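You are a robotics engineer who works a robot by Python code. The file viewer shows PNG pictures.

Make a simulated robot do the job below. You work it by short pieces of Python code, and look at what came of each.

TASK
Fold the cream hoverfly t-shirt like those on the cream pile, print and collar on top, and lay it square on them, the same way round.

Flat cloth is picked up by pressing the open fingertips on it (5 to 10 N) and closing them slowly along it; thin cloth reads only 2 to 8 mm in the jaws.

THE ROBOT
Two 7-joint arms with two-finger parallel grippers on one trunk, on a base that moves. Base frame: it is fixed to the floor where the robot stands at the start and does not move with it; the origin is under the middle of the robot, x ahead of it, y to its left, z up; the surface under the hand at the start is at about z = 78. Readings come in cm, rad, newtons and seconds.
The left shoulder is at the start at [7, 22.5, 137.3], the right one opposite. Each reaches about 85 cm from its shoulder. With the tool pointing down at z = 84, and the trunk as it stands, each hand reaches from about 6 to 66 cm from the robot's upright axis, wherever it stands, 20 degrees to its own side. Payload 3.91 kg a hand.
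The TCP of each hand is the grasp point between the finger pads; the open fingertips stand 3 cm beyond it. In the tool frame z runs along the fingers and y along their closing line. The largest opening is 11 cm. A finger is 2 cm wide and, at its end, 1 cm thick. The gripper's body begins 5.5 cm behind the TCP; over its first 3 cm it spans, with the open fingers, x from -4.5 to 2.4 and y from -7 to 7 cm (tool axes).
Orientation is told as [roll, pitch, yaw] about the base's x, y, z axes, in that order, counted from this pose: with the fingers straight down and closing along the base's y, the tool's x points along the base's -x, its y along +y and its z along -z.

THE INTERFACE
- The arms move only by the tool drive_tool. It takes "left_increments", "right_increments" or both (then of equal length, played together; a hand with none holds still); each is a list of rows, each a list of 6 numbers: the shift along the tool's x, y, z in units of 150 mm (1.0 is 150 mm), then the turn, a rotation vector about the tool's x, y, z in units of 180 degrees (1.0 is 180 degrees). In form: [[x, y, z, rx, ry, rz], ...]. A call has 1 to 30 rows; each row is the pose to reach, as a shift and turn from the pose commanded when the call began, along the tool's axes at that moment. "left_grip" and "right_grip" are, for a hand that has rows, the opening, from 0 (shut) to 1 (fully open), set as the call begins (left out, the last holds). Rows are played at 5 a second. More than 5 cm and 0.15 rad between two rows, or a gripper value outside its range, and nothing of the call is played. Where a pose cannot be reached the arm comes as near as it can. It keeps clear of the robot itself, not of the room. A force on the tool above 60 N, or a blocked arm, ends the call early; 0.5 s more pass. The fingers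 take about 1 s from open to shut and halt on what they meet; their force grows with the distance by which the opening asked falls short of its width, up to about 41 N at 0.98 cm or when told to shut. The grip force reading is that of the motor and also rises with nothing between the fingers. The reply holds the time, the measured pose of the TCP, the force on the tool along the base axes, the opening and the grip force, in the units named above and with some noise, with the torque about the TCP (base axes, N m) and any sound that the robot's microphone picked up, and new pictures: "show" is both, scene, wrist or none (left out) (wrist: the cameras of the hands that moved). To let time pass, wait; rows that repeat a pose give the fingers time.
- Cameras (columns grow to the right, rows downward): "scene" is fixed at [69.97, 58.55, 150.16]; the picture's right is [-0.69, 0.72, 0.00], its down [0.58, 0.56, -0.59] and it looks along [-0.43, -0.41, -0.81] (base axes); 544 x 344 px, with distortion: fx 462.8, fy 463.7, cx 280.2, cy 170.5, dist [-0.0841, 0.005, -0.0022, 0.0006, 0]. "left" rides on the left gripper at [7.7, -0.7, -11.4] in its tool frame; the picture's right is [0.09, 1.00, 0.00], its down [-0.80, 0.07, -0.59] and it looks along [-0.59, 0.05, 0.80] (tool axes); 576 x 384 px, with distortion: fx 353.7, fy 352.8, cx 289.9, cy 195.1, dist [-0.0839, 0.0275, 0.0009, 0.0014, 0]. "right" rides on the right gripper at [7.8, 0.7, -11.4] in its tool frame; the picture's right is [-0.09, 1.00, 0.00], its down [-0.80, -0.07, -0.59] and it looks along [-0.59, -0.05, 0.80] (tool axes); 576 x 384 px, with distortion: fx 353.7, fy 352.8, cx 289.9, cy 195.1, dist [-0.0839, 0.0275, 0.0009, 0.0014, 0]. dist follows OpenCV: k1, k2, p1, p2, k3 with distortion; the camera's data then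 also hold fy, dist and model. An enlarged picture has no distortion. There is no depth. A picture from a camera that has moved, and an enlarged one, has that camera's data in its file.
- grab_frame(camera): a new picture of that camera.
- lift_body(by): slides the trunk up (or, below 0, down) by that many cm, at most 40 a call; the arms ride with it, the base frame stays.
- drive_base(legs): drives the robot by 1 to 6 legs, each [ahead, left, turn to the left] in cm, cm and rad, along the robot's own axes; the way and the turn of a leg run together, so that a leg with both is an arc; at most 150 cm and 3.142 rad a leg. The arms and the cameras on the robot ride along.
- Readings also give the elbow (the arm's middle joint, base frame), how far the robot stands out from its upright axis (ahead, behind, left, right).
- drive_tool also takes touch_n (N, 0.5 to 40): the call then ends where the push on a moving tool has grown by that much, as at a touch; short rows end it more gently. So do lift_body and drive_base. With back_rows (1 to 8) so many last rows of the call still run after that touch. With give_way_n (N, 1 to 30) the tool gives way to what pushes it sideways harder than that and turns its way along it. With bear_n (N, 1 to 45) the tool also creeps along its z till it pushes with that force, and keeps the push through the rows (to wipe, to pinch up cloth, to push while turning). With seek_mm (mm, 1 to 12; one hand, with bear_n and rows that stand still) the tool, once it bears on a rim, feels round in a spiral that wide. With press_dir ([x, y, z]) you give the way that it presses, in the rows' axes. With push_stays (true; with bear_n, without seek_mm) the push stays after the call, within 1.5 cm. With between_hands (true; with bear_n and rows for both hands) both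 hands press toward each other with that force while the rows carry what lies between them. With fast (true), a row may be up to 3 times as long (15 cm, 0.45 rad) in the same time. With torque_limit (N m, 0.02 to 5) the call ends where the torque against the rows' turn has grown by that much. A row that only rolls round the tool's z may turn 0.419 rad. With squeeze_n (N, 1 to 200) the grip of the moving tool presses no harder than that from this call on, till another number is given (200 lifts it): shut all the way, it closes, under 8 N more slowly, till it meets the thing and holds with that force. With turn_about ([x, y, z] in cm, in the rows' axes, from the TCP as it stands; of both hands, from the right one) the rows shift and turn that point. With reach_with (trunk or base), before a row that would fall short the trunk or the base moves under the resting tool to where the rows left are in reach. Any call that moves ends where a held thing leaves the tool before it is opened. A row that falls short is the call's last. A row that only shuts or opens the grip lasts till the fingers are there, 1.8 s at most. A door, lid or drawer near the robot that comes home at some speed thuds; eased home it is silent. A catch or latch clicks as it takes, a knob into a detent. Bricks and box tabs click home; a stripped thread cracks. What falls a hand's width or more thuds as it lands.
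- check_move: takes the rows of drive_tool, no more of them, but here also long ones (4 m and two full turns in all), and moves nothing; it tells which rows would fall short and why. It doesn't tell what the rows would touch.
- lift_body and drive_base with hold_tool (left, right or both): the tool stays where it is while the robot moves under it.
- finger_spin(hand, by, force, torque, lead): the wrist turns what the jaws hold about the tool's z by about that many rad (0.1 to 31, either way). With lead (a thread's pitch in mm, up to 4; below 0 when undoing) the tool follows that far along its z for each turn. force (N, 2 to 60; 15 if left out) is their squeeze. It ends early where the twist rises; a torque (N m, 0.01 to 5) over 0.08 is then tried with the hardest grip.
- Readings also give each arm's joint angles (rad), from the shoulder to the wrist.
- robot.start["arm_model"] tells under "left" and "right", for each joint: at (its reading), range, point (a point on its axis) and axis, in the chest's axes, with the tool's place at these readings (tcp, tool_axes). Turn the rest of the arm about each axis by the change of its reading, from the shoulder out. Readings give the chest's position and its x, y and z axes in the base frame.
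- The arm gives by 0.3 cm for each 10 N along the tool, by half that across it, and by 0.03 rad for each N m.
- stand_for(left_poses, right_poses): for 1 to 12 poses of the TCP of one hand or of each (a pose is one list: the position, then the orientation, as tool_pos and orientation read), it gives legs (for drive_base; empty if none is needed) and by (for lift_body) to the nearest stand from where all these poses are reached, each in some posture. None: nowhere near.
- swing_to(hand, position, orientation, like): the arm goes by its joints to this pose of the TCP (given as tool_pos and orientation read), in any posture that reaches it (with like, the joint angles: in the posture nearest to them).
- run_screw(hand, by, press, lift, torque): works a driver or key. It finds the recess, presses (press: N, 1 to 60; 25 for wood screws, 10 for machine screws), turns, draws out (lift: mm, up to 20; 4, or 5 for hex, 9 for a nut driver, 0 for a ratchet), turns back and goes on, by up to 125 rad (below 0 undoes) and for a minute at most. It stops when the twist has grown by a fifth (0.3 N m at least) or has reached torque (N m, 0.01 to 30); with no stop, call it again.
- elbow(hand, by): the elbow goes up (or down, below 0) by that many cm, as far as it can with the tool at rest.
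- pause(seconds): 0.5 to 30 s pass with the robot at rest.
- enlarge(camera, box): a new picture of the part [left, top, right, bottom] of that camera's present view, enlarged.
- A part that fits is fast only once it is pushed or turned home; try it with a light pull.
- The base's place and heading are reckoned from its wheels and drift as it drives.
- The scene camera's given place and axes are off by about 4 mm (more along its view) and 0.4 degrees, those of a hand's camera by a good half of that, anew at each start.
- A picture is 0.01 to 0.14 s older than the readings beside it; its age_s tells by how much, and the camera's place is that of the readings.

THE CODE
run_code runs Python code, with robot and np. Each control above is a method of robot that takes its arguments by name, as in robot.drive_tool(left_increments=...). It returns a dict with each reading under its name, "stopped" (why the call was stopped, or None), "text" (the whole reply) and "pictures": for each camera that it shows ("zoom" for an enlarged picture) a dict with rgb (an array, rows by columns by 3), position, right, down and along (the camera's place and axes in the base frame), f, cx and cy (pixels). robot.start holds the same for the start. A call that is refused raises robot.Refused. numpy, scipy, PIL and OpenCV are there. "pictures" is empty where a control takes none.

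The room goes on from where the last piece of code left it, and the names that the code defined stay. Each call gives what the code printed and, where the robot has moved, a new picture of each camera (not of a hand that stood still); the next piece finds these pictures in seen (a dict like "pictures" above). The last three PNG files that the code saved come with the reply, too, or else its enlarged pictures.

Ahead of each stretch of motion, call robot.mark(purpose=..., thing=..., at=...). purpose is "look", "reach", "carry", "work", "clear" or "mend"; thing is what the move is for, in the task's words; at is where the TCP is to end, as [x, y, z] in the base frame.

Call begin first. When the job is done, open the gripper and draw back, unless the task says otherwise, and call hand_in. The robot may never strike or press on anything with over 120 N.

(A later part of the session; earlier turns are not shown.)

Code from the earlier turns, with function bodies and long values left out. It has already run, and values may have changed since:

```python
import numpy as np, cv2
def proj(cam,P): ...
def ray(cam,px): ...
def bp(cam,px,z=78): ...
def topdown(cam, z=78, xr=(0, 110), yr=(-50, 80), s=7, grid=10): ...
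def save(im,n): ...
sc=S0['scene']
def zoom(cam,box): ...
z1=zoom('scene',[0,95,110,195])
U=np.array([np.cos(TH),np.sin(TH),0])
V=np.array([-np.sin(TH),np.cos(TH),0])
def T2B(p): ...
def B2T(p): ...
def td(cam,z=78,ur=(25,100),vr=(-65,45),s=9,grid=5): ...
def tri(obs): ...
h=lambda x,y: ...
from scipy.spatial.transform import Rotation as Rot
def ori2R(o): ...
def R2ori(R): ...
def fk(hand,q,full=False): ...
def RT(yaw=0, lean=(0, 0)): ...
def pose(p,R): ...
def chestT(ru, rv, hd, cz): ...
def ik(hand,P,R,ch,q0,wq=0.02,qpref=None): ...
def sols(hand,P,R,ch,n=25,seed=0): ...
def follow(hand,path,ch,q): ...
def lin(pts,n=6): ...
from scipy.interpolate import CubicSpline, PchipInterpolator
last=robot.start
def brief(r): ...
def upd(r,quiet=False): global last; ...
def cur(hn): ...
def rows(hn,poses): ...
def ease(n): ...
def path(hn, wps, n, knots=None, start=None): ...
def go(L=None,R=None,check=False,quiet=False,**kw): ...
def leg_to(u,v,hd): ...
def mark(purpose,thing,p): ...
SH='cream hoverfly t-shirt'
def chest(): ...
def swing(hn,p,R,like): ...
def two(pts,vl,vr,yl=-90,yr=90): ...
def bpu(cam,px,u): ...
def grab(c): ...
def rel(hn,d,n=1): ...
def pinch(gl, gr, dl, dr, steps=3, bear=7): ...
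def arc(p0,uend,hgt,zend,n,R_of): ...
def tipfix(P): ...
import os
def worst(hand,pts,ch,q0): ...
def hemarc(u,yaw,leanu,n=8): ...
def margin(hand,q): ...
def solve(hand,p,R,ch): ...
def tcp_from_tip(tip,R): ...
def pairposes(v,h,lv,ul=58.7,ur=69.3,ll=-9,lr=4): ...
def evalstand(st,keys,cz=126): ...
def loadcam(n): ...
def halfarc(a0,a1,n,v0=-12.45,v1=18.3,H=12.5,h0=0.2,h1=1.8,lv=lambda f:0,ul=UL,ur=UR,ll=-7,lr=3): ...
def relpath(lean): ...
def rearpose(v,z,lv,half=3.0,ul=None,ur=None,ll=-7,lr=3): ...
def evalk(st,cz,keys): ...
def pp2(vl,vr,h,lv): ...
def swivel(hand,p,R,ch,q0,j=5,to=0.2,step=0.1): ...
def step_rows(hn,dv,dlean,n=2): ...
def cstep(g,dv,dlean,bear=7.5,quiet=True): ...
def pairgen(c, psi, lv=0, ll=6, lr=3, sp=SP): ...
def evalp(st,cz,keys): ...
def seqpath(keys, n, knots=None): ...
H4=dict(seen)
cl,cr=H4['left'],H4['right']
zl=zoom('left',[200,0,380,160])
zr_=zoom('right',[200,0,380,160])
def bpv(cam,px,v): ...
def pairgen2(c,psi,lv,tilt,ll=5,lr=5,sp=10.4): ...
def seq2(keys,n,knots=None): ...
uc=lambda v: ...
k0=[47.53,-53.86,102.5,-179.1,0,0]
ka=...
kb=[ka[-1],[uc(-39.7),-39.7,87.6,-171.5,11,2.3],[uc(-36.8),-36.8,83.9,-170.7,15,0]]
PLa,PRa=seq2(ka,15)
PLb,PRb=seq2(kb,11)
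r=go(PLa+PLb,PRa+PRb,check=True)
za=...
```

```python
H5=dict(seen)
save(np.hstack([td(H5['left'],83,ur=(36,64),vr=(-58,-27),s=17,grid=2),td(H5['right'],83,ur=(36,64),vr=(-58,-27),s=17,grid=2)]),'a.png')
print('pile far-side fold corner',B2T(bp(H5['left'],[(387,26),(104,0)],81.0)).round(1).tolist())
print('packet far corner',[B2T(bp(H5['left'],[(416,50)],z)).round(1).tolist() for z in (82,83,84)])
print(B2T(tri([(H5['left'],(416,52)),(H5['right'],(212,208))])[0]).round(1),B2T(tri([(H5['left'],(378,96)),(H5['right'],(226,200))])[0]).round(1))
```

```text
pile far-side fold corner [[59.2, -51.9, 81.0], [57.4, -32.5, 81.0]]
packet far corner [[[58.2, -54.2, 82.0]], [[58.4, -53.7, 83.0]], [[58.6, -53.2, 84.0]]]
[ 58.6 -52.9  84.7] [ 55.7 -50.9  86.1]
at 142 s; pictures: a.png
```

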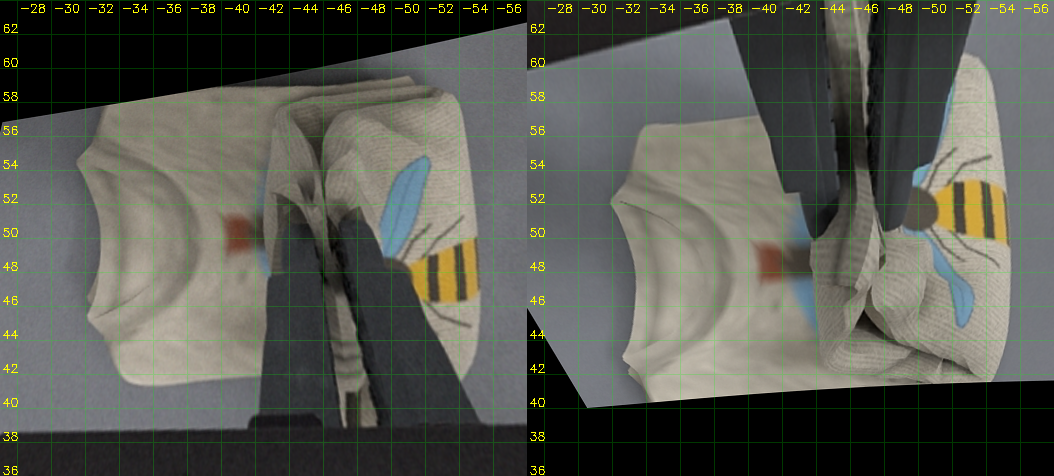

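```python
kb=[ka[-1],[uc(-39.5),-39.5,87.8,-171.5,11,2.3],[uc(-36.2),-36.2,84.0,-170.7,15,0]]
PLb,PRb=seq2(kb,12)
r=go(PLb,PRb,check=True)
if 'every row is in reach' in r['text']:
    mark('carry',SH,[49.2,-35.5,86.9]); go(PLb,PRb)
    gl,gr=grab('left'),grab('right')
    save(np.hstack([td(gl,83,ur=(36,64),vr=(-58,-27),s=17,grid=2),td(gr,83,ur=(36,64),vr=(-58,-27),s=17,grid=2)]),'a.png')
    za=zoom('scene',[0,60,160,200]); save(cv2.resize(za['rgb'],None,fx=1.6,fy=1.6,interpolation=cv2.INTER_CUBIC),'b.png')
```

```text
every row is in reach
t=147.6 stopped=None
 left: T[54.53, -34.53, 86.91] ori[0.26, -0.08, -2.57] F[-0.9, -2.7, 3.5] gap 0.73 gf 27.4 q[1.45, 0.71, -2.16, 1.58, -0.63, -0.04, 0.07] el[54.0, -5.0, 130.0]
 right: T[43.7, -36.37, 86.92] ori[-0.26, -0.09, 0.62] F[-0.4, -1.8, 2.8] gap 0.91 gf 37.0 q[1.31, -0.26, -2.06, 1.2, -1.19, -0.36, 2.28] el[25.0, -50.0, 126.0]
 base T[5.6, -19.0] hd -36.9 chest z 134.42
at 148 s; pictures: scene, right, left, a.png, b.png
```

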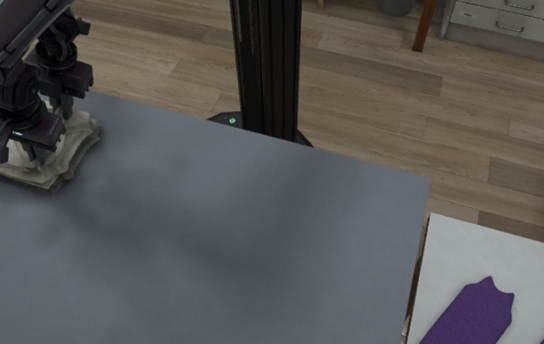

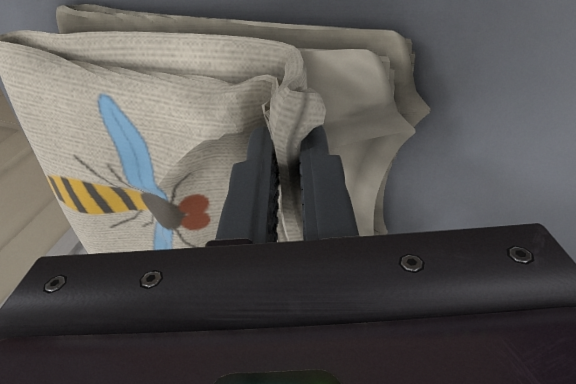

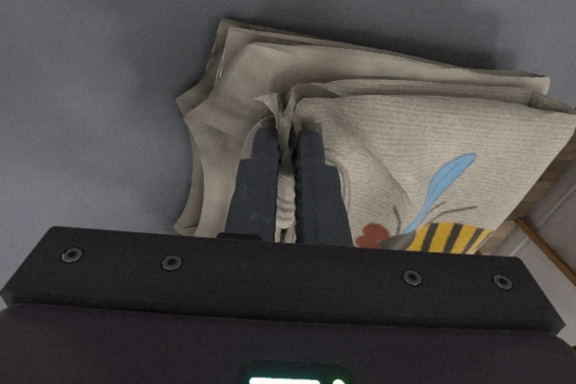

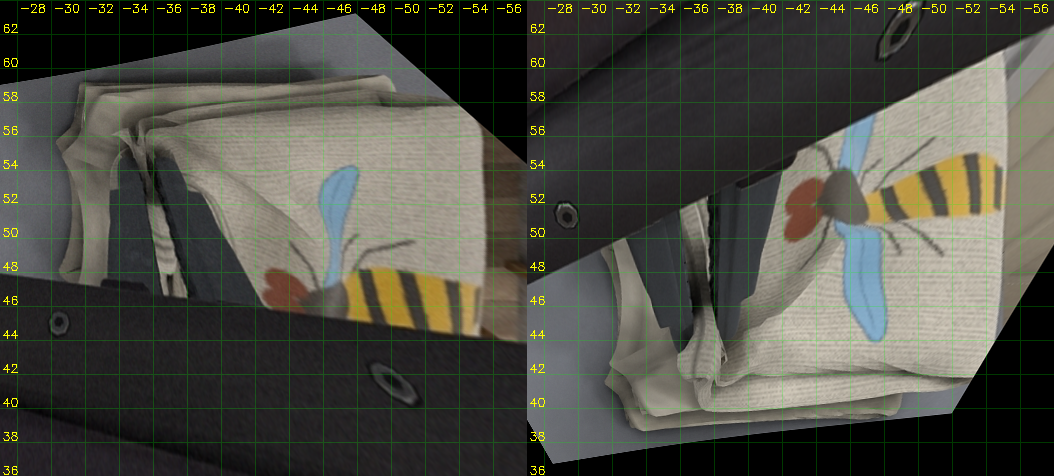

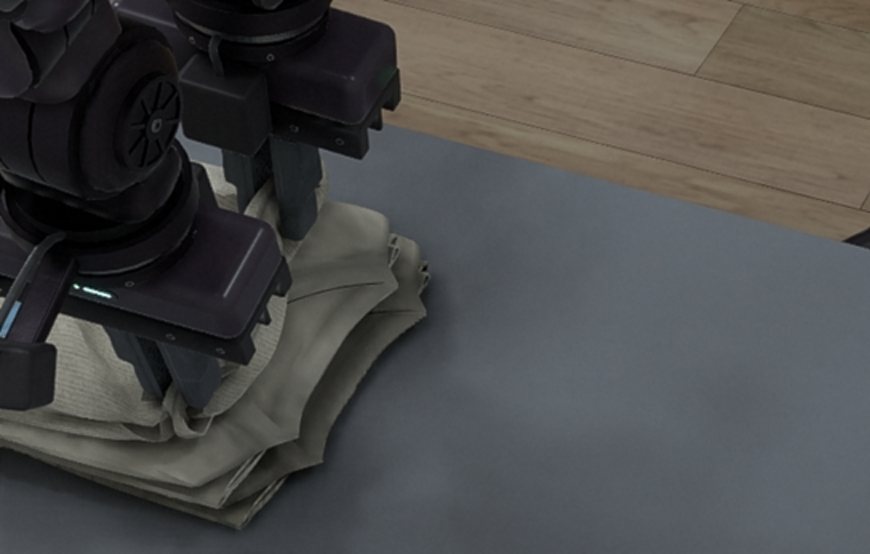

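```python
H6=dict(seen); cl,cr=H6['left'],H6['right']
for n,a,b in [('eye far',(373,235),(194,221)),('wing far tip',(475,155),(163,330)),('leg',(400,205),(150,245))]:
    p,r=tri([(cl,a),(cr,b)]); print(n,B2T(p).round(2),r)
for z in (83,84,85):
    print(z,'far corner',B2T(bp(cl,[(574,112)],z)).round(1).tolist(),'near corner',B2T(bp(cr,[(2,42),(50,180)],z)).round(1).tolist())
print('pile corners',B2T(bp(cl,[(548,78)],79.8)).round(1),B2T(bp(cr,[(57,8)],79.5)).round(1))
a=zoom('right',[150,40,420,220]); b=zoom('left',[170,60,440,240])
save(cv2.resize(a['rgb'],None,fx=1.5,fy=1.5,interpolation=cv2.INTER_CUBIC),'a.png'); save(cv2.resize(b['rgb'],None,fx=1.5,fy=1.5,interpolation=cv2.INTER_CUBIC),'b.png')
```

```text
eye far [ 49.41 -41.72  85.24] [0.17, 0.17]
wing far tip [ 56.84 -42.84  88.16] [0.91, 0.91]
leg [ 51.38 -43.62  85.51] [1.21, 1.21]
83 far corner [[57.9, -53.8, 83.0]] near corner [[41.9, -53.1, 83.0], [52.1, -54.8, 83.0]]
84 far corner [[58.2, -52.1, 84.0]] near corner [[41.3, -51.8, 84.0], [50.8, -53.3, 84.0]]
85 far corner [[58.6, -50.4, 85.0]] near corner [[40.8, -50.4, 85.0], [49.5, -51.9, 85.0]]
pile corners [[ 58.8 -54.1  79.8]] [[ 41.  -52.3  79.5]]
at 149 s; pictures: a.png, b.png
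```

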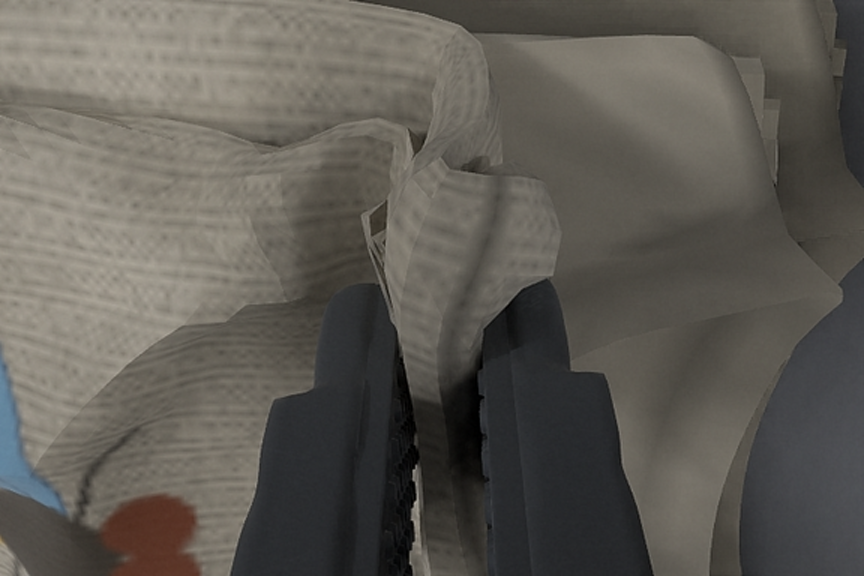

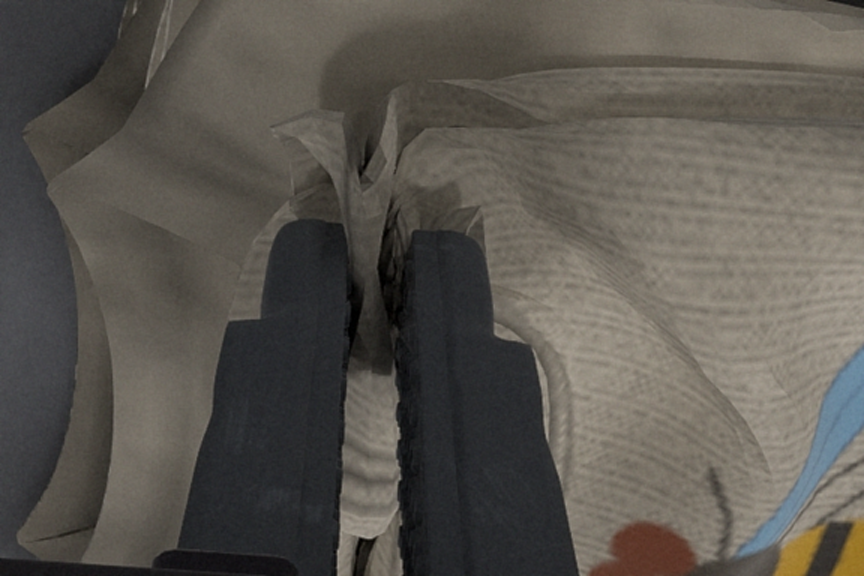

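```python
kc=[kb[-1],[uc(-34.5),-34.5,84.15,-170.7,12,0],[uc(-32.5),-32.5,84.4,-171.5,7,0],[uc(-30.3),-30.3,84.7,-172.5,1,0]]
PLc,PRc=seq2(kc,9,knots=[0,.25,.6,1])
r=go(PLc,PRc,check=True)
if 'every row is in reach' in r['text']:
    mark('clear',SH,[48.9,-30.3,87.7]); go(PLc,PRc,left_grip=0.35,right_grip=0.35)
    za=zoom('scene',[0,70,140,200]); save(cv2.resize(za['rgb'],None,fx=1.6,fy=1.6,interpolation=cv2.INTER_CUBIC),'b.png')
```

```text
every row is in reach
t=151.7 stopped=None
 left: T[54.26, -29.68, 87.69] ori[0.02, -0.09, -2.58] F[0.5, -0.9, 0.2] gap 3.85 gf 0.1 q[1.51, 0.67, -2.19, 1.58, -0.88, 0.03, 0.1] el[54.0, -6.0, 132.0]
 right: T[43.51, -30.96, 87.67] ori[-0.02, -0.08, 0.57] F[-0.9, -1.2, 1.6] gap 3.81 gf 0.3 q[1.26, -0.22, -1.94, 1.22, -1.13, -0.24, 2.24] el[24.0, -51.0, 125.0]
 base T[5.6, -19.0] hd -36.9 chest z 134.4
at 152 s; pictures: scene, right, left, b.png
```

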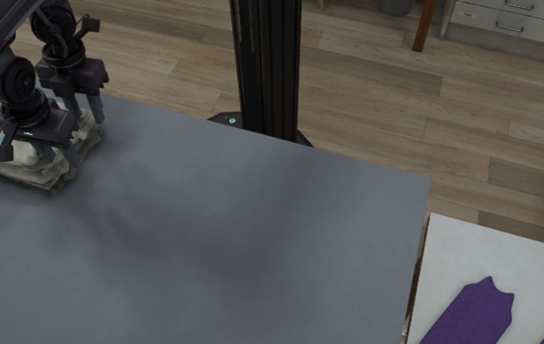

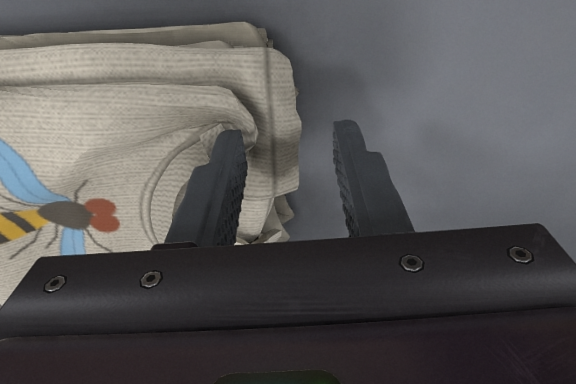

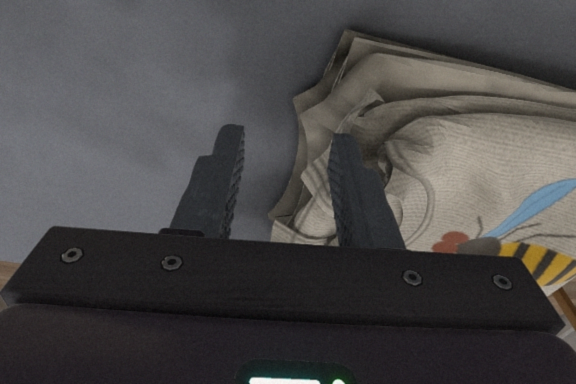

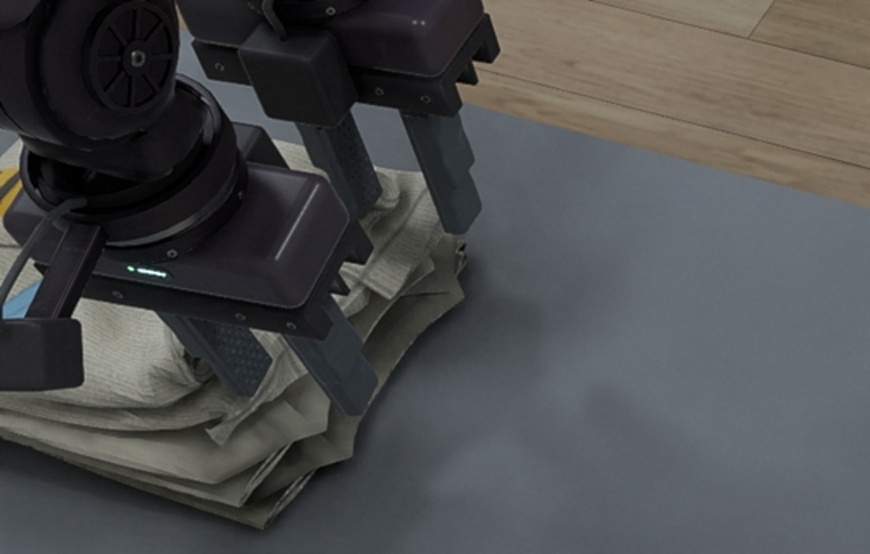

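```python
a=zoom('right',[90,60,360,250]); b=zoom('left',[260,70,510,260])
save(cv2.resize(a['rgb'],None,fx=1.6,fy=1.6,interpolation=cv2.INTER_CUBIC),'a.png'); save(cv2.resize(b['rgb'],None,fx=1.6,fy=1.6,interpolation=cv2.INTER_CUBIC),'b.png')
save(np.hstack([td(seen['left'],84.3,ur=(37,62),vr=(-52,-26),s=20,grid=2),td(seen['right'],84.3,ur=(37,62),vr=(-52,-26),s=20,grid=2)]),'c.png')
print(B2T(tri([(seen['left'],(455,238)),(seen['right'],(103,221))])[0]).round(1))
```

```text
[ 49.3 -41.3  84.4]
at 152 s; pictures: a.png, b.png, c.png
```

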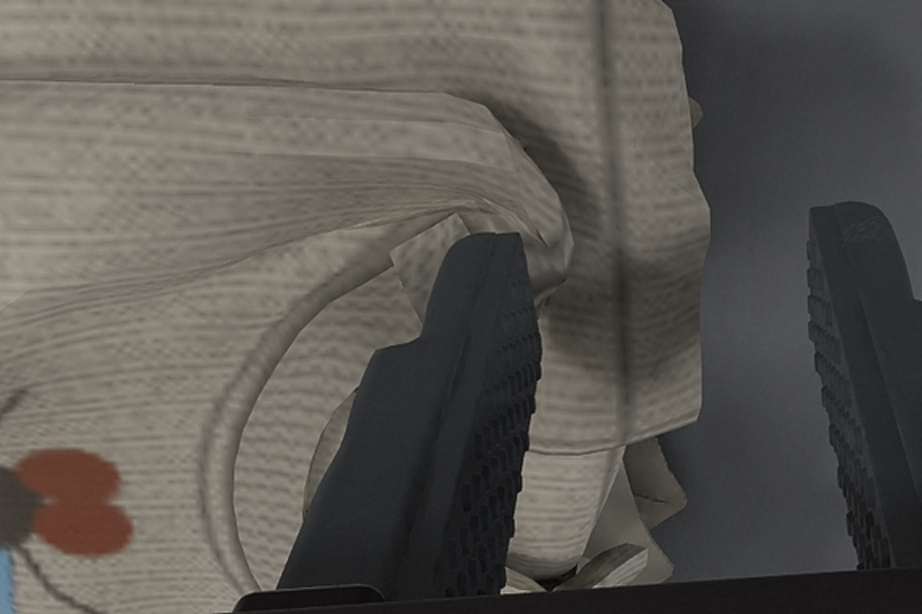

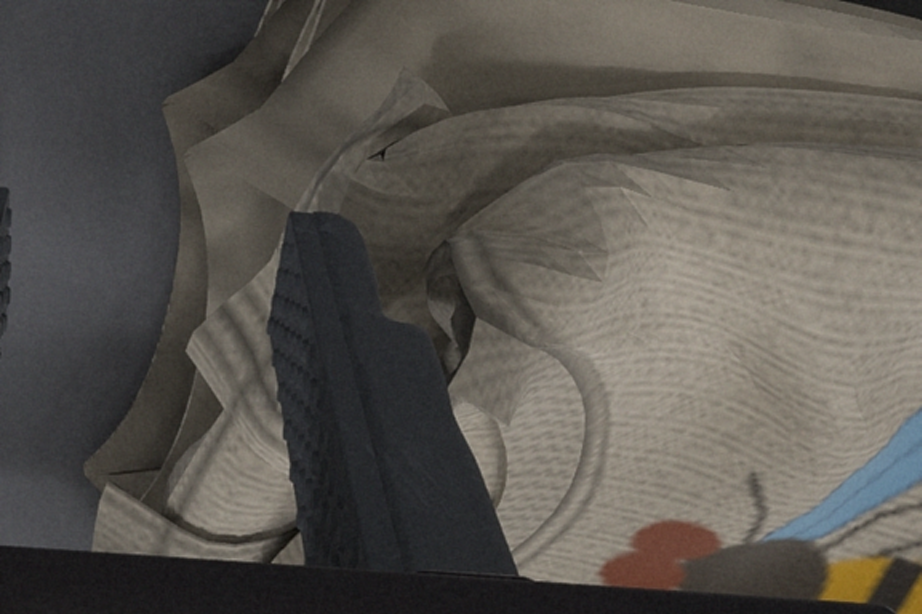

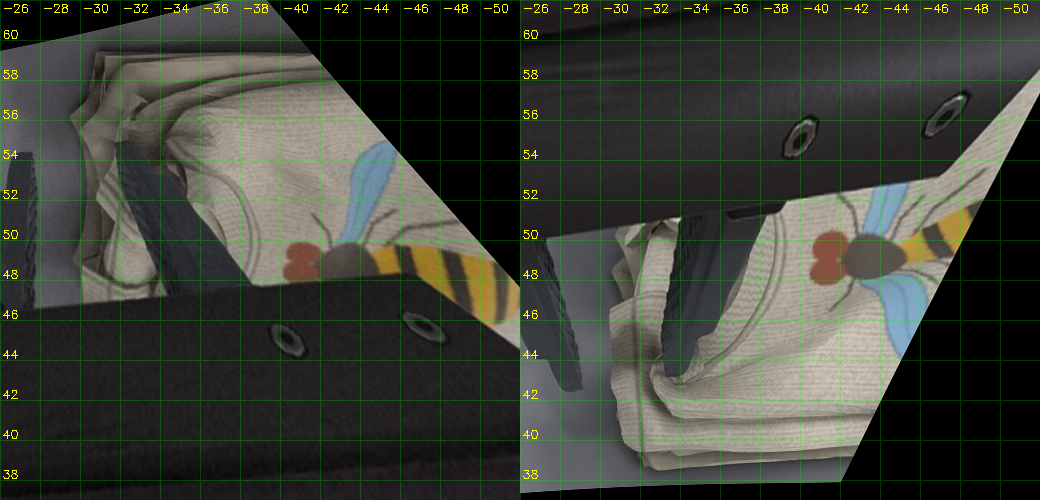

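```python
pR,RR=cur('right'); pL,RL=cur('left')
PR=path('right',[(pR+np.array([-0.1,1.5,-0.35]),RR),(pR+np.array([-0.2,3.0,-0.5]),RR)],9)
PL=path('left',[(pL+np.array([0,-0.6,2.6]),RL),(pL+np.array([-0.3,-3.5,3.0]),RL)],9)
r=go(PL,PR,check=True)
if 'every row is in reach' in r['text']:
    mark('mend','collar of the '+SH,PR[-1][0]); go(PL,PR)
    a=zoom('right',[60,60,340,250]); b=zoom('left',[220,40,480,230])
    save(cv2.resize(a['rgb'],None,fx=1.6,fy=1.6,interpolation=cv2.INTER_CUBIC),'a.png'); save(cv2.resize(b['rgb'],None,fx=1.6,fy=1.6,interpolation=cv2.INTER_CUBIC),'b.png')
```

```text
every row is in reach
t=154.0 stopped=None
 left: T[53.95, -33.12, 90.66] ori[0.02, -0.09, -2.58] F[0.7, -0.4, 0.1] gap 3.85 gf 0.0 q[1.55, 0.61, -2.13, 1.56, -0.96, 0.06, 0.16] el[54.0, -8.0, 133.0]
 right: T[43.27, -27.93, 87.12] ori[-0.02, -0.08, 0.57] F[-0.9, -1.4, 0.7] gap 3.81 gf 0.0 q[1.23, -0.29, -1.95, 1.17, -1.14, -0.26, 2.26] el[24.0, -49.0, 124.0]
 base T[5.6, -19.0] hd -36.9 chest z 134.4
at 154 s; pictures: scene, right, left, a.png, b.png
```

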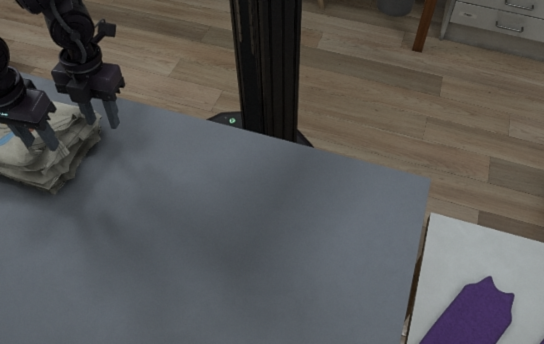

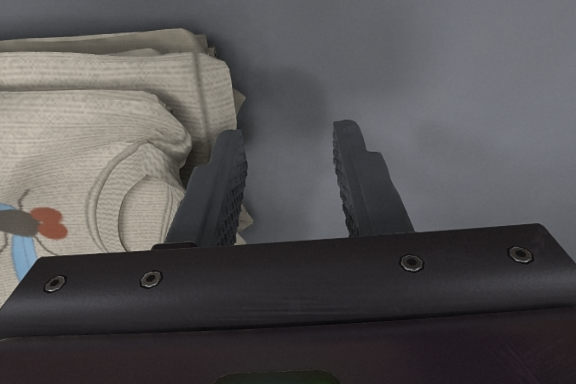

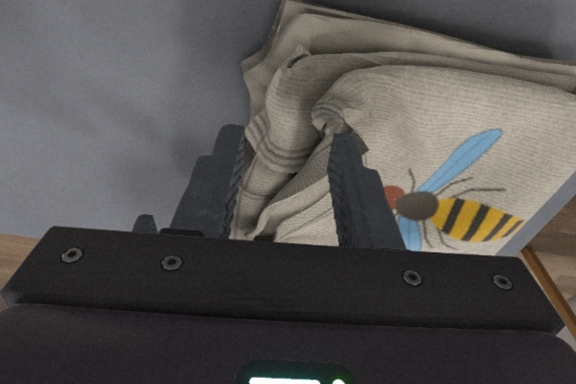

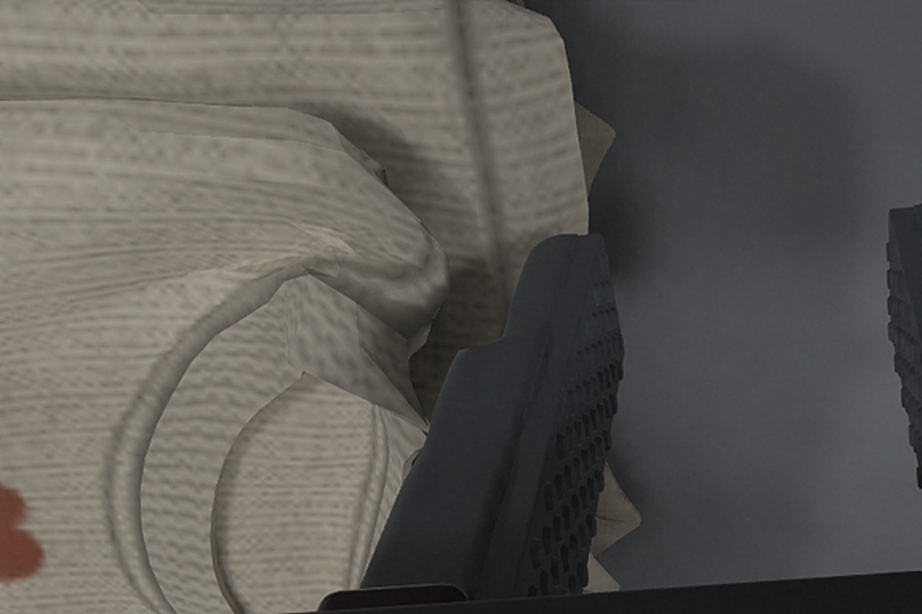

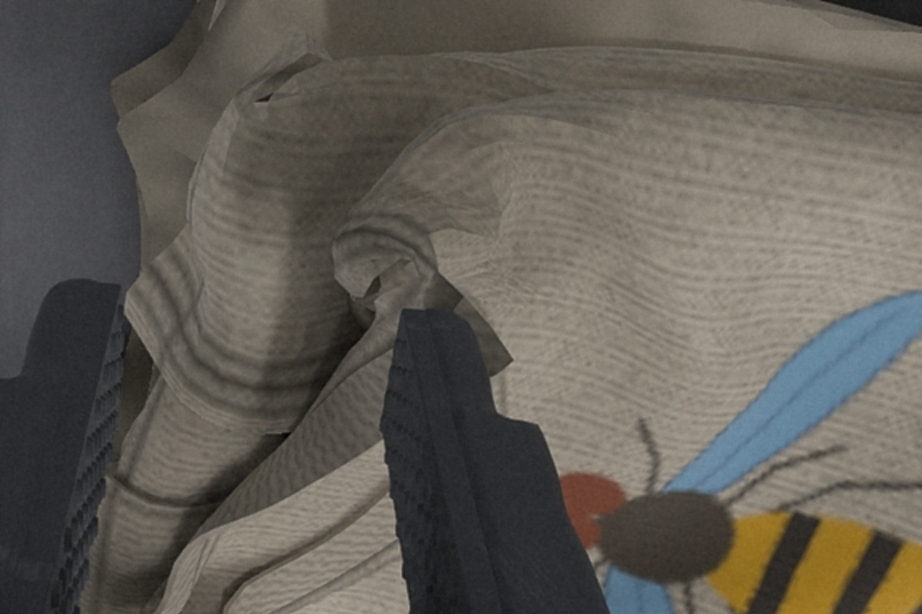

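```python
brief(last)
gl,gr,gs=grab('left'),grab('right'),grab('scene')
za=zoom('scene',[10,95,115,195]); save(cv2.resize(za['rgb'],None,fx=2,fy=2,interpolation=cv2.INTER_CUBIC),'a.png')
save(np.hstack([td(gl,84.5,ur=(37,62),vr=(-55,-27),s=19,grid=2),td(gr,84.5,ur=(37,62),vr=(-55,-27),s=19,grid=2)]),'b.png')
save(td(za,84.5,ur=(37,62),vr=(-55,-27),s=26,grid=2),'c.png')
```

```text
t=154.0 stopped=None
 left: T[53.95, -33.12, 90.66] ori[0.02, -0.09, -2.58] F[0.7, -0.4, 0.1] gap 3.85 gf 0.0 q[1.55, 0.61, -2.13, 1.56, -0.96, 0.06, 0.16] el[54.0, -8.0, 133.0]
 right: T[43.27, -27.93, 87.12] ori[-0.02, -0.08, 0.57] F[-0.9, -1.4, 0.7] gap 3.81 gf 0.0 q[1.23, -0.29, -1.95, 1.17, -1.14, -0.26, 2.26] el[24.0, -49.0, 124.0]
 base T[5.6, -19.0] hd -36.9 chest z 134.4
at 154 s; pictures: a.png, b.png, c.png
```

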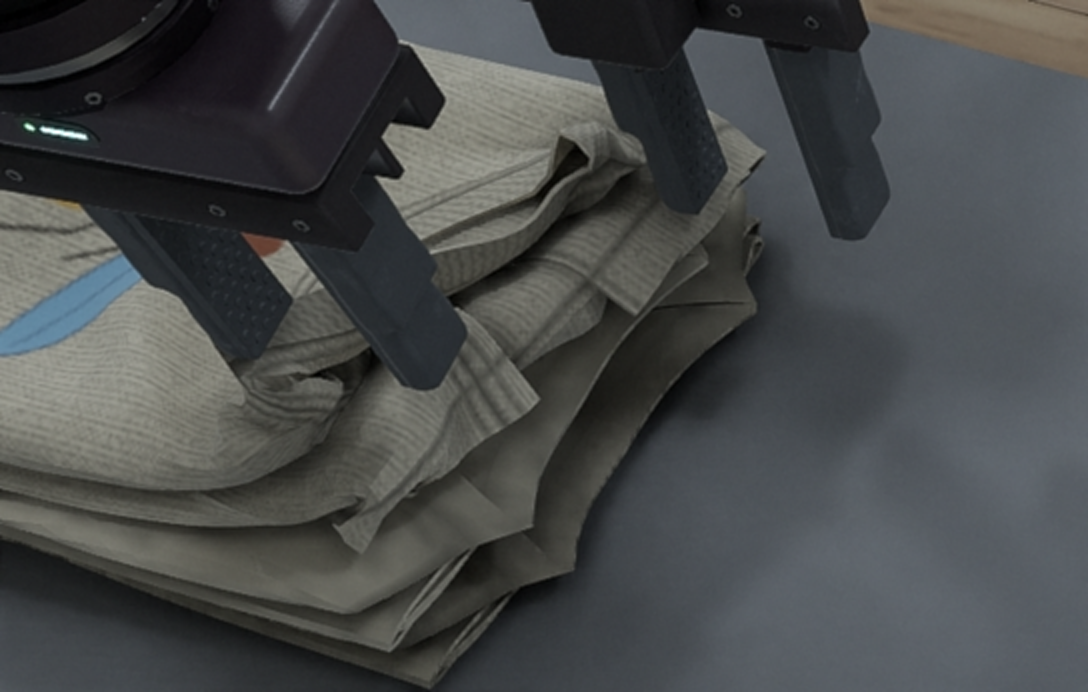

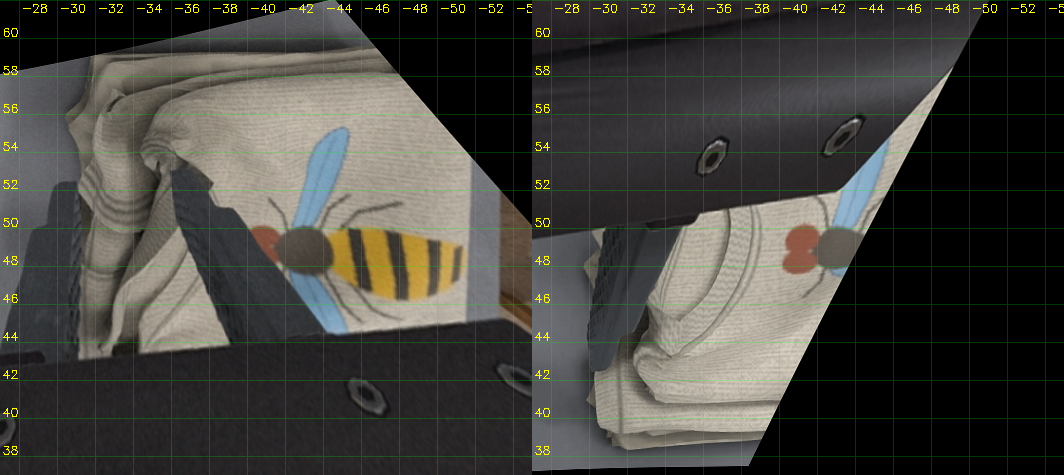

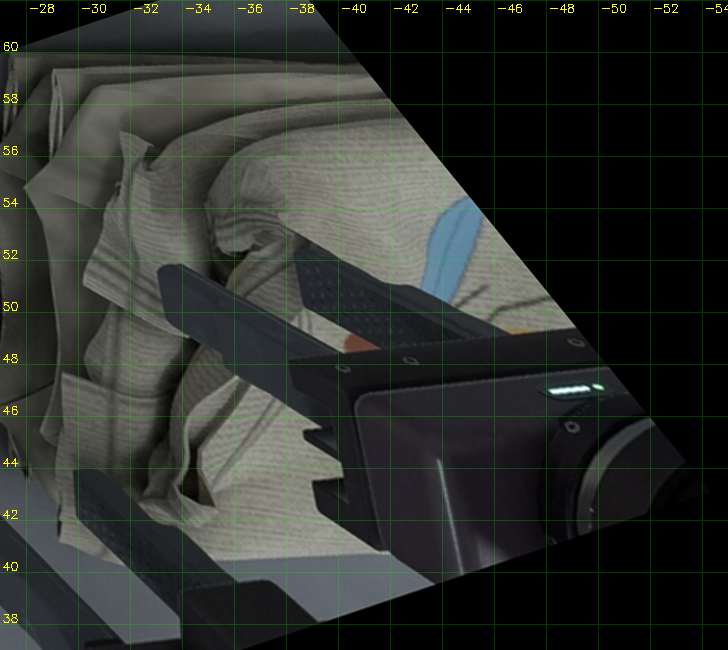

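```python
zs=sorted(f[:-4] for f in os.listdir('pics') if f.endswith('zoom.png'))
Zs=[loadcam(n) for n in zs[-7:]]
for n,c in zip(zs[-7:],Zs): print(n,B2T(c['position']).round(1),c['rgb'].shape,round(c['f']))
lz=[c for c in Zs if B2T(c['position'])[0]>58 and B2T(c['position'])[2]<120]; rz=[c for c in Zs if B2T(c['position'])[0]<40]
k=lambda x,y:(x/1.6,y/1.6)
p,e=tri([(lz[-2],k(510,425)),(lz[-1],k(512,360))]); print('far tip',B2T(p).round(1),e)
p,e=tri([(lz[-2],k(450,240)),(lz[-1],k(340,232))]); print('far crease',B2T(p).round(1),e)
p,e=tri([(rz[-1],k(303,372)),(za,(283,66))]); print('near tip',B2T(p).round(1),e)
for z in (84,85,86): print(z,B2T(bp(rz[-1],[k(303,372),k(305,272),k(440,270),k(420,430)],z)).round(1)[:,:2].tolist())
p,e=tri([(gl,(418,205)),(gr,(15,222))]); print('thorax',B2T(p).round(1),e)
```

```text
193_zoom [ 62.7 -29.8  97.1] (384, 576, 3) 736
196_zoom [ 88.2  23.3 150.2] (346, 544, 3) 1189
198_zoom [ 34.8 -31.3  98.2] (384, 576, 3) 688
199_zoom [ 62.8 -27.7  98.4] (384, 576, 3) 688
202_zoom [ 34.6 -28.2  97.7] (384, 576, 3) 683
203_zoom [ 62.5 -31.2 101.4] (384, 576, 3) 689
208_zoom [ 88.2  23.3 150.2] (346, 544, 3) 1552
far tip [ 49.7 -39.2  81.2] [0.78, 0.78]
far crease [ 53.8 -34.8  83. ] [0.31, 0.31]
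near tip [ 43.6 -33.7  86.3] [0.14, 0.14]
84 [[45.5, -35.0], [43.6, -34.6], [43.5, -32.6], [46.6, -33.4]]
85 [[44.7, -34.5], [42.9, -34.1], [42.8, -32.3], [45.7, -33.0]]
86 [[43.9, -34.0], [42.3, -33.6], [42.2, -31.9], [44.9, -32.6]]
thorax [ 48.8 -43.1  84.5] [0.05, 0.05]
at 154 s; pictures: none, as the robot has not moved
```

```python
def rearat(hn,p,lv=-13,side=8,psi=-172.5):
    R=RT(psi,(side,lv)) if hn=='left' else RT(psi+180,(-side,lv))
    y=B2T(R[:,1]); y=y if y[1]>0 else -y
    c=np.array(p,float)+y*(3.85/2+0.35)
    return tcp_from_tip(c,R),R
KL=[rearat('left',[53.2,-36.8,86.6],-8,7),rearat('left',[52.7,-37.1,83.9])]
KR=[rearat('right',[43.7,-30.8,86.6],-4,6),rearat('right',[43.3,-33.2,87.8],-9,8),rearat('right',[43.4,-36.0,86.9]),rearat('right',[43.5,-36.0,85.2])]
PL=path('left',KL,13,knots=[0,.6,1]); PR=path('right',KR,13)
SL=[rearat('left',[53.2,-35,83.7]),rearat('left',[54.0,-31.8,83.4])]
SR=[rearat('right',[43.6,-33.6,85.0]),rearat('right',[43.7,-31.6,83.8])]
r=go(PL+SL,PR+SR,check=True)
if 'every row is in reach' in r['text']:
    mark('mend','collar of the '+SH,PL[-1][0]); go(PL,PR)
    a=zoom('right',[130,60,400,250]); b=zoom('left',[220,50,480,240])
    save(cv2.resize(a['rgb'],None,fx=1.6,fy=1.6,interpolation=cv2.INTER_CUBIC),'a.png'); save(cv2.resize(b['rgb'],None,fx=1.6,fy=1.6,interpolation=cv2.INTER_CUBIC),'b.png')
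```

```text
every row is in reach
t=157.0 stopped=None
 left: T[52.81, -35.61, 87.35] ori[-0.24, -0.1, -2.55] F[1.9, 0.2, -0.3] gap 3.85 gf 0.1 q[1.45, 0.25, -2.18, 1.15, -1.16, 0.27, 0.15] el[51.0, -18.0, 130.0]
 right: T[42.77, -34.5, 88.61] ori[0.2, -0.17, 0.55] F[0.6, 0.8, 1.8] gap 3.81 gf 0.1 q[1.27, 0.07, -1.9, 1.43, -0.93, -0.16, 2.1] el[20.0, -59.0, 125.0]
 base T[5.6, -19.0] hd -36.9 chest z 134.46
at 157 s; pictures: scene, right, left, a.png, b.png
```

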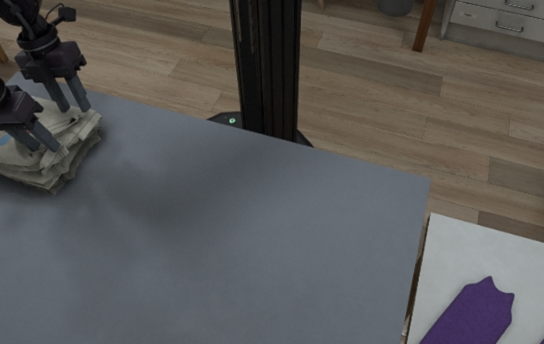

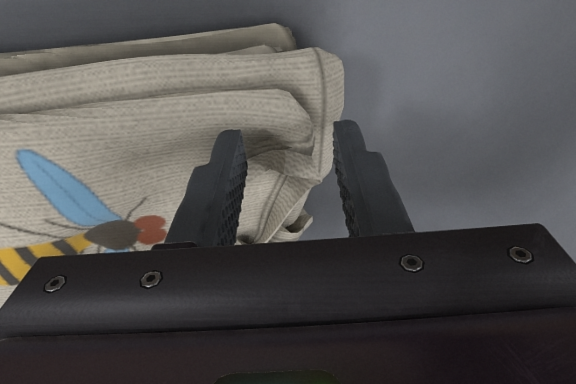

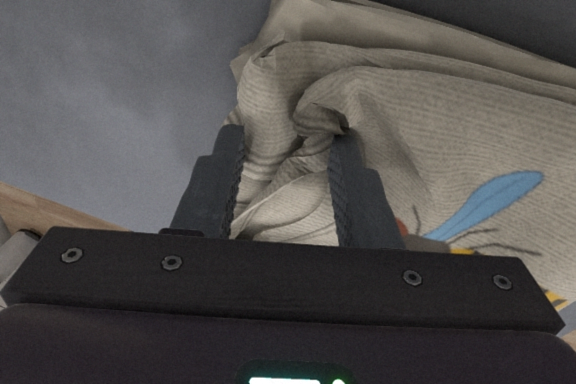

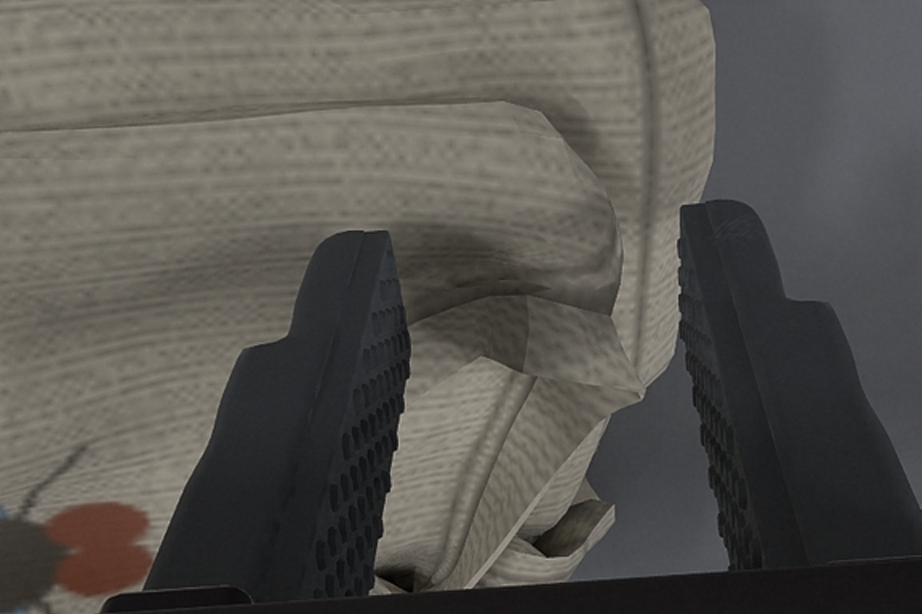

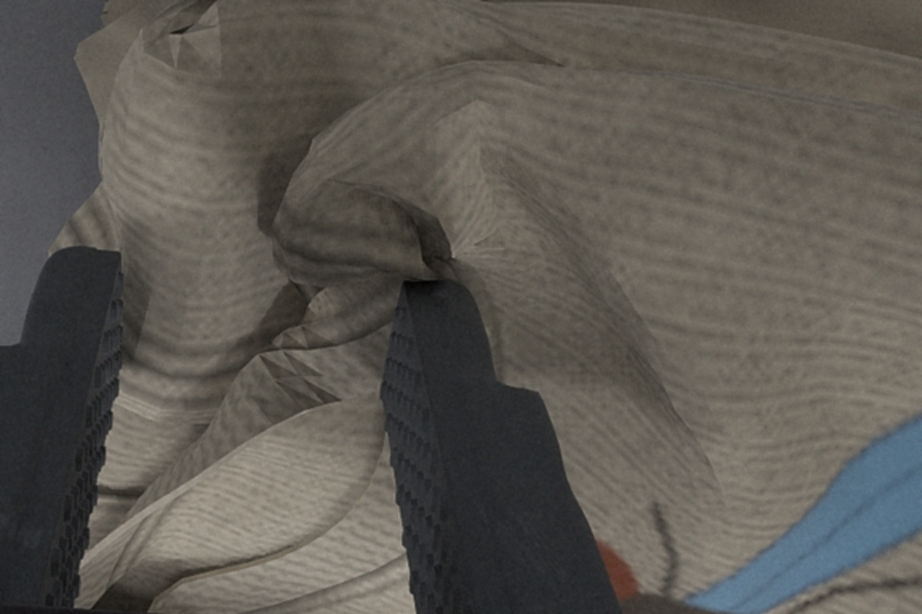

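```python
SL=[rearat('left',[53.1,-35,83.7]),rearat('left',[53.7,-32.0,83.45])]
SR=[rearat('right',[43.7,-33.6,85.0]),rearat('right',[43.9,-31.6,83.8])]
PL=path('left',SL,12); PR=path('right',SR,12)
mark('mend','collar of the '+SH,PL[-1][0]); go(PL,PR)
a=zoom('right',[100,60,370,250]); b=zoom('left',[240,50,500,240]); za=zoom('scene',[10,95,115,195])
save(cv2.resize(a['rgb'],None,fx=1.6,fy=1.6,interpolation=cv2.INTER_CUBIC),'a.png'); save(cv2.resize(b['rgb'],None,fx=1.6,fy=1.6,interpolation=cv2.INTER_CUBIC),'b.png'); save(cv2.resize(za['rgb'],None,fx=2,fy=2,interpolation=cv2.INTER_CUBIC),'c.png')
```

```text
t=160.5 stopped=None
 left: T[53.93, -30.62, 86.99] ori[-0.24, -0.11, -2.56] F[0.3, -1.5, 2.8] gap 3.85 gf 1.0 q[1.46, 0.42, -2.17, 1.3, -1.14, 0.2, 0.11] el[53.0, -14.0, 130.0]
 right: T[43.14, -30.2, 87.21] ori[0.21, -0.16, 0.55] F[0.5, 1.0, 0.9] gap 3.81 gf 0.0 q[1.22, -0.04, -1.9, 1.34, -0.93, -0.19, 2.12] el[21.0, -56.0, 123.0]
 base T[5.6, -19.0] hd -36.9 chest z 134.32
at 161 s; pictures: scene, right, left, a.png, b.png, c.png
```

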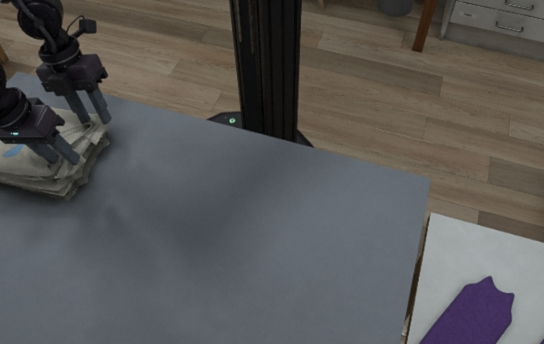

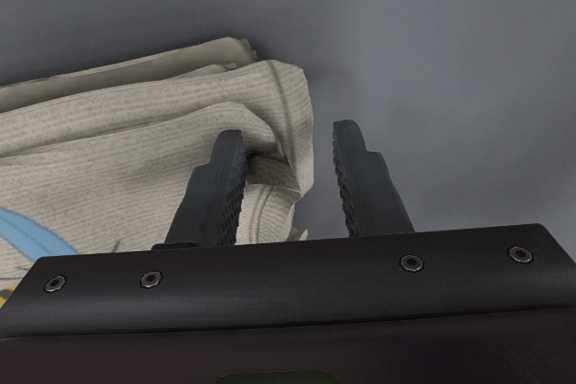

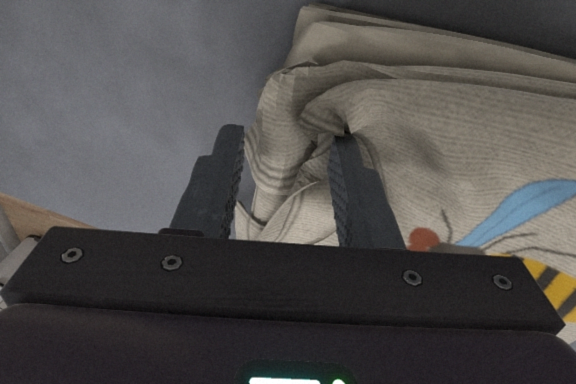

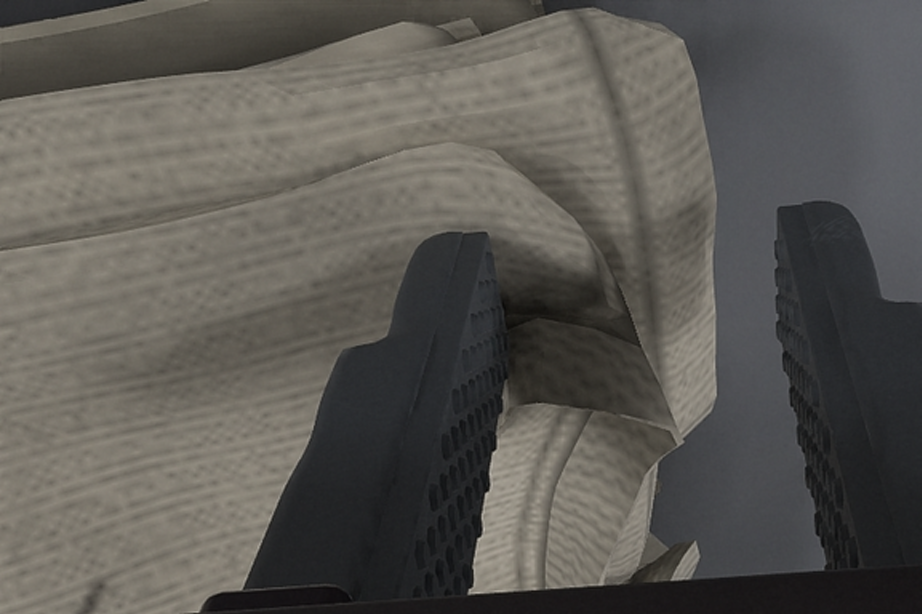

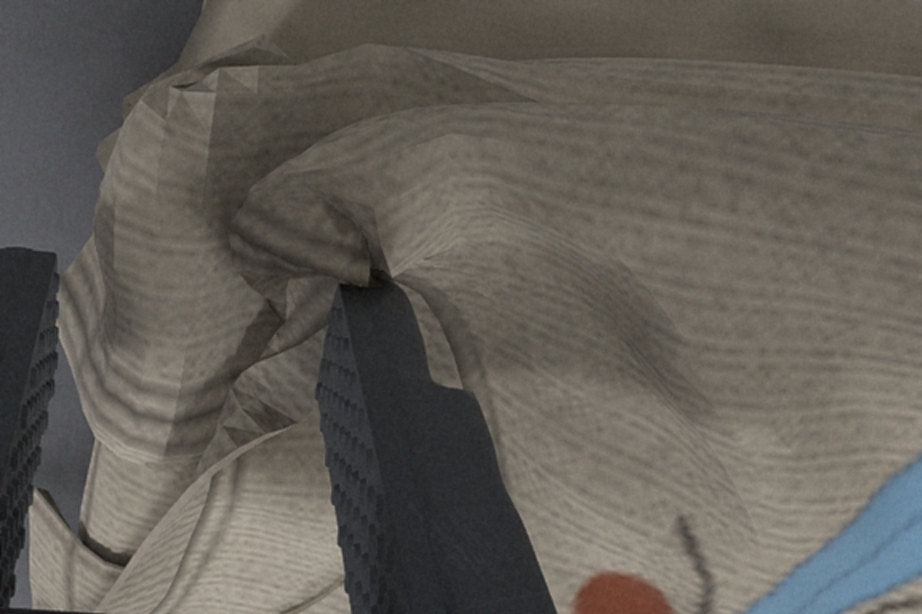

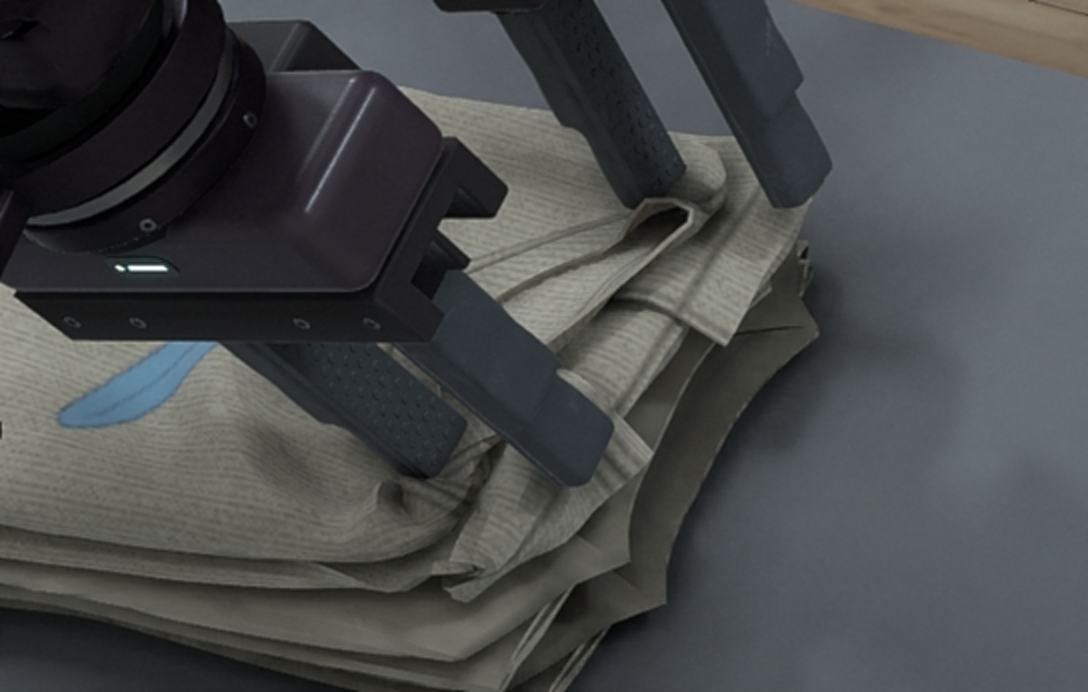

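```python
def pilepose(cam,near,far):
    return B2T(bp(cam,[h(*near),h(*far)],79.17))[:,:2]
P0=pilepose(z1,(746,305),(566,568)); 
zprev=[loadcam(n) for n in zs if n.startswith('208')][0]
P1=pilepose(zprev,(756,313),(575,572)); P2=pilepose(za,(820,334),(667,605))
for n,P in (('start',P0),('before brush',P1),('now',P2)):
    d=P[1]-P[0]; print(n,P.round(2).tolist(),'shift',(P.mean(0)-P0.mean(0)).round(2),'angle',np.degrees(np.arctan2(d[1],d[0])).round(1))
gs=grab('scene'); zw=zoom('scene',[0,85,140,215]); zw0=z1
save(np.hstack([td(sc,79.3,ur=(34,64),vr=(-58,-22),s=15,grid=2),td(zw,79.3,ur=(34,64),vr=(-58,-22),s=15,grid=2)]),'a.png')
```

```text
start [[42.98, -30.72], [53.03, -30.29]] shift [0. 0.] angle 2.5
before brush [[43.17, -30.31], [53.06, -30.0]] shift [0.11 0.35] angle 1.8
now [[43.27, -28.07], [53.21, -26.93]] shift [0.24 3.  ] angle 6.5
at 161 s; pictures: a.png
```

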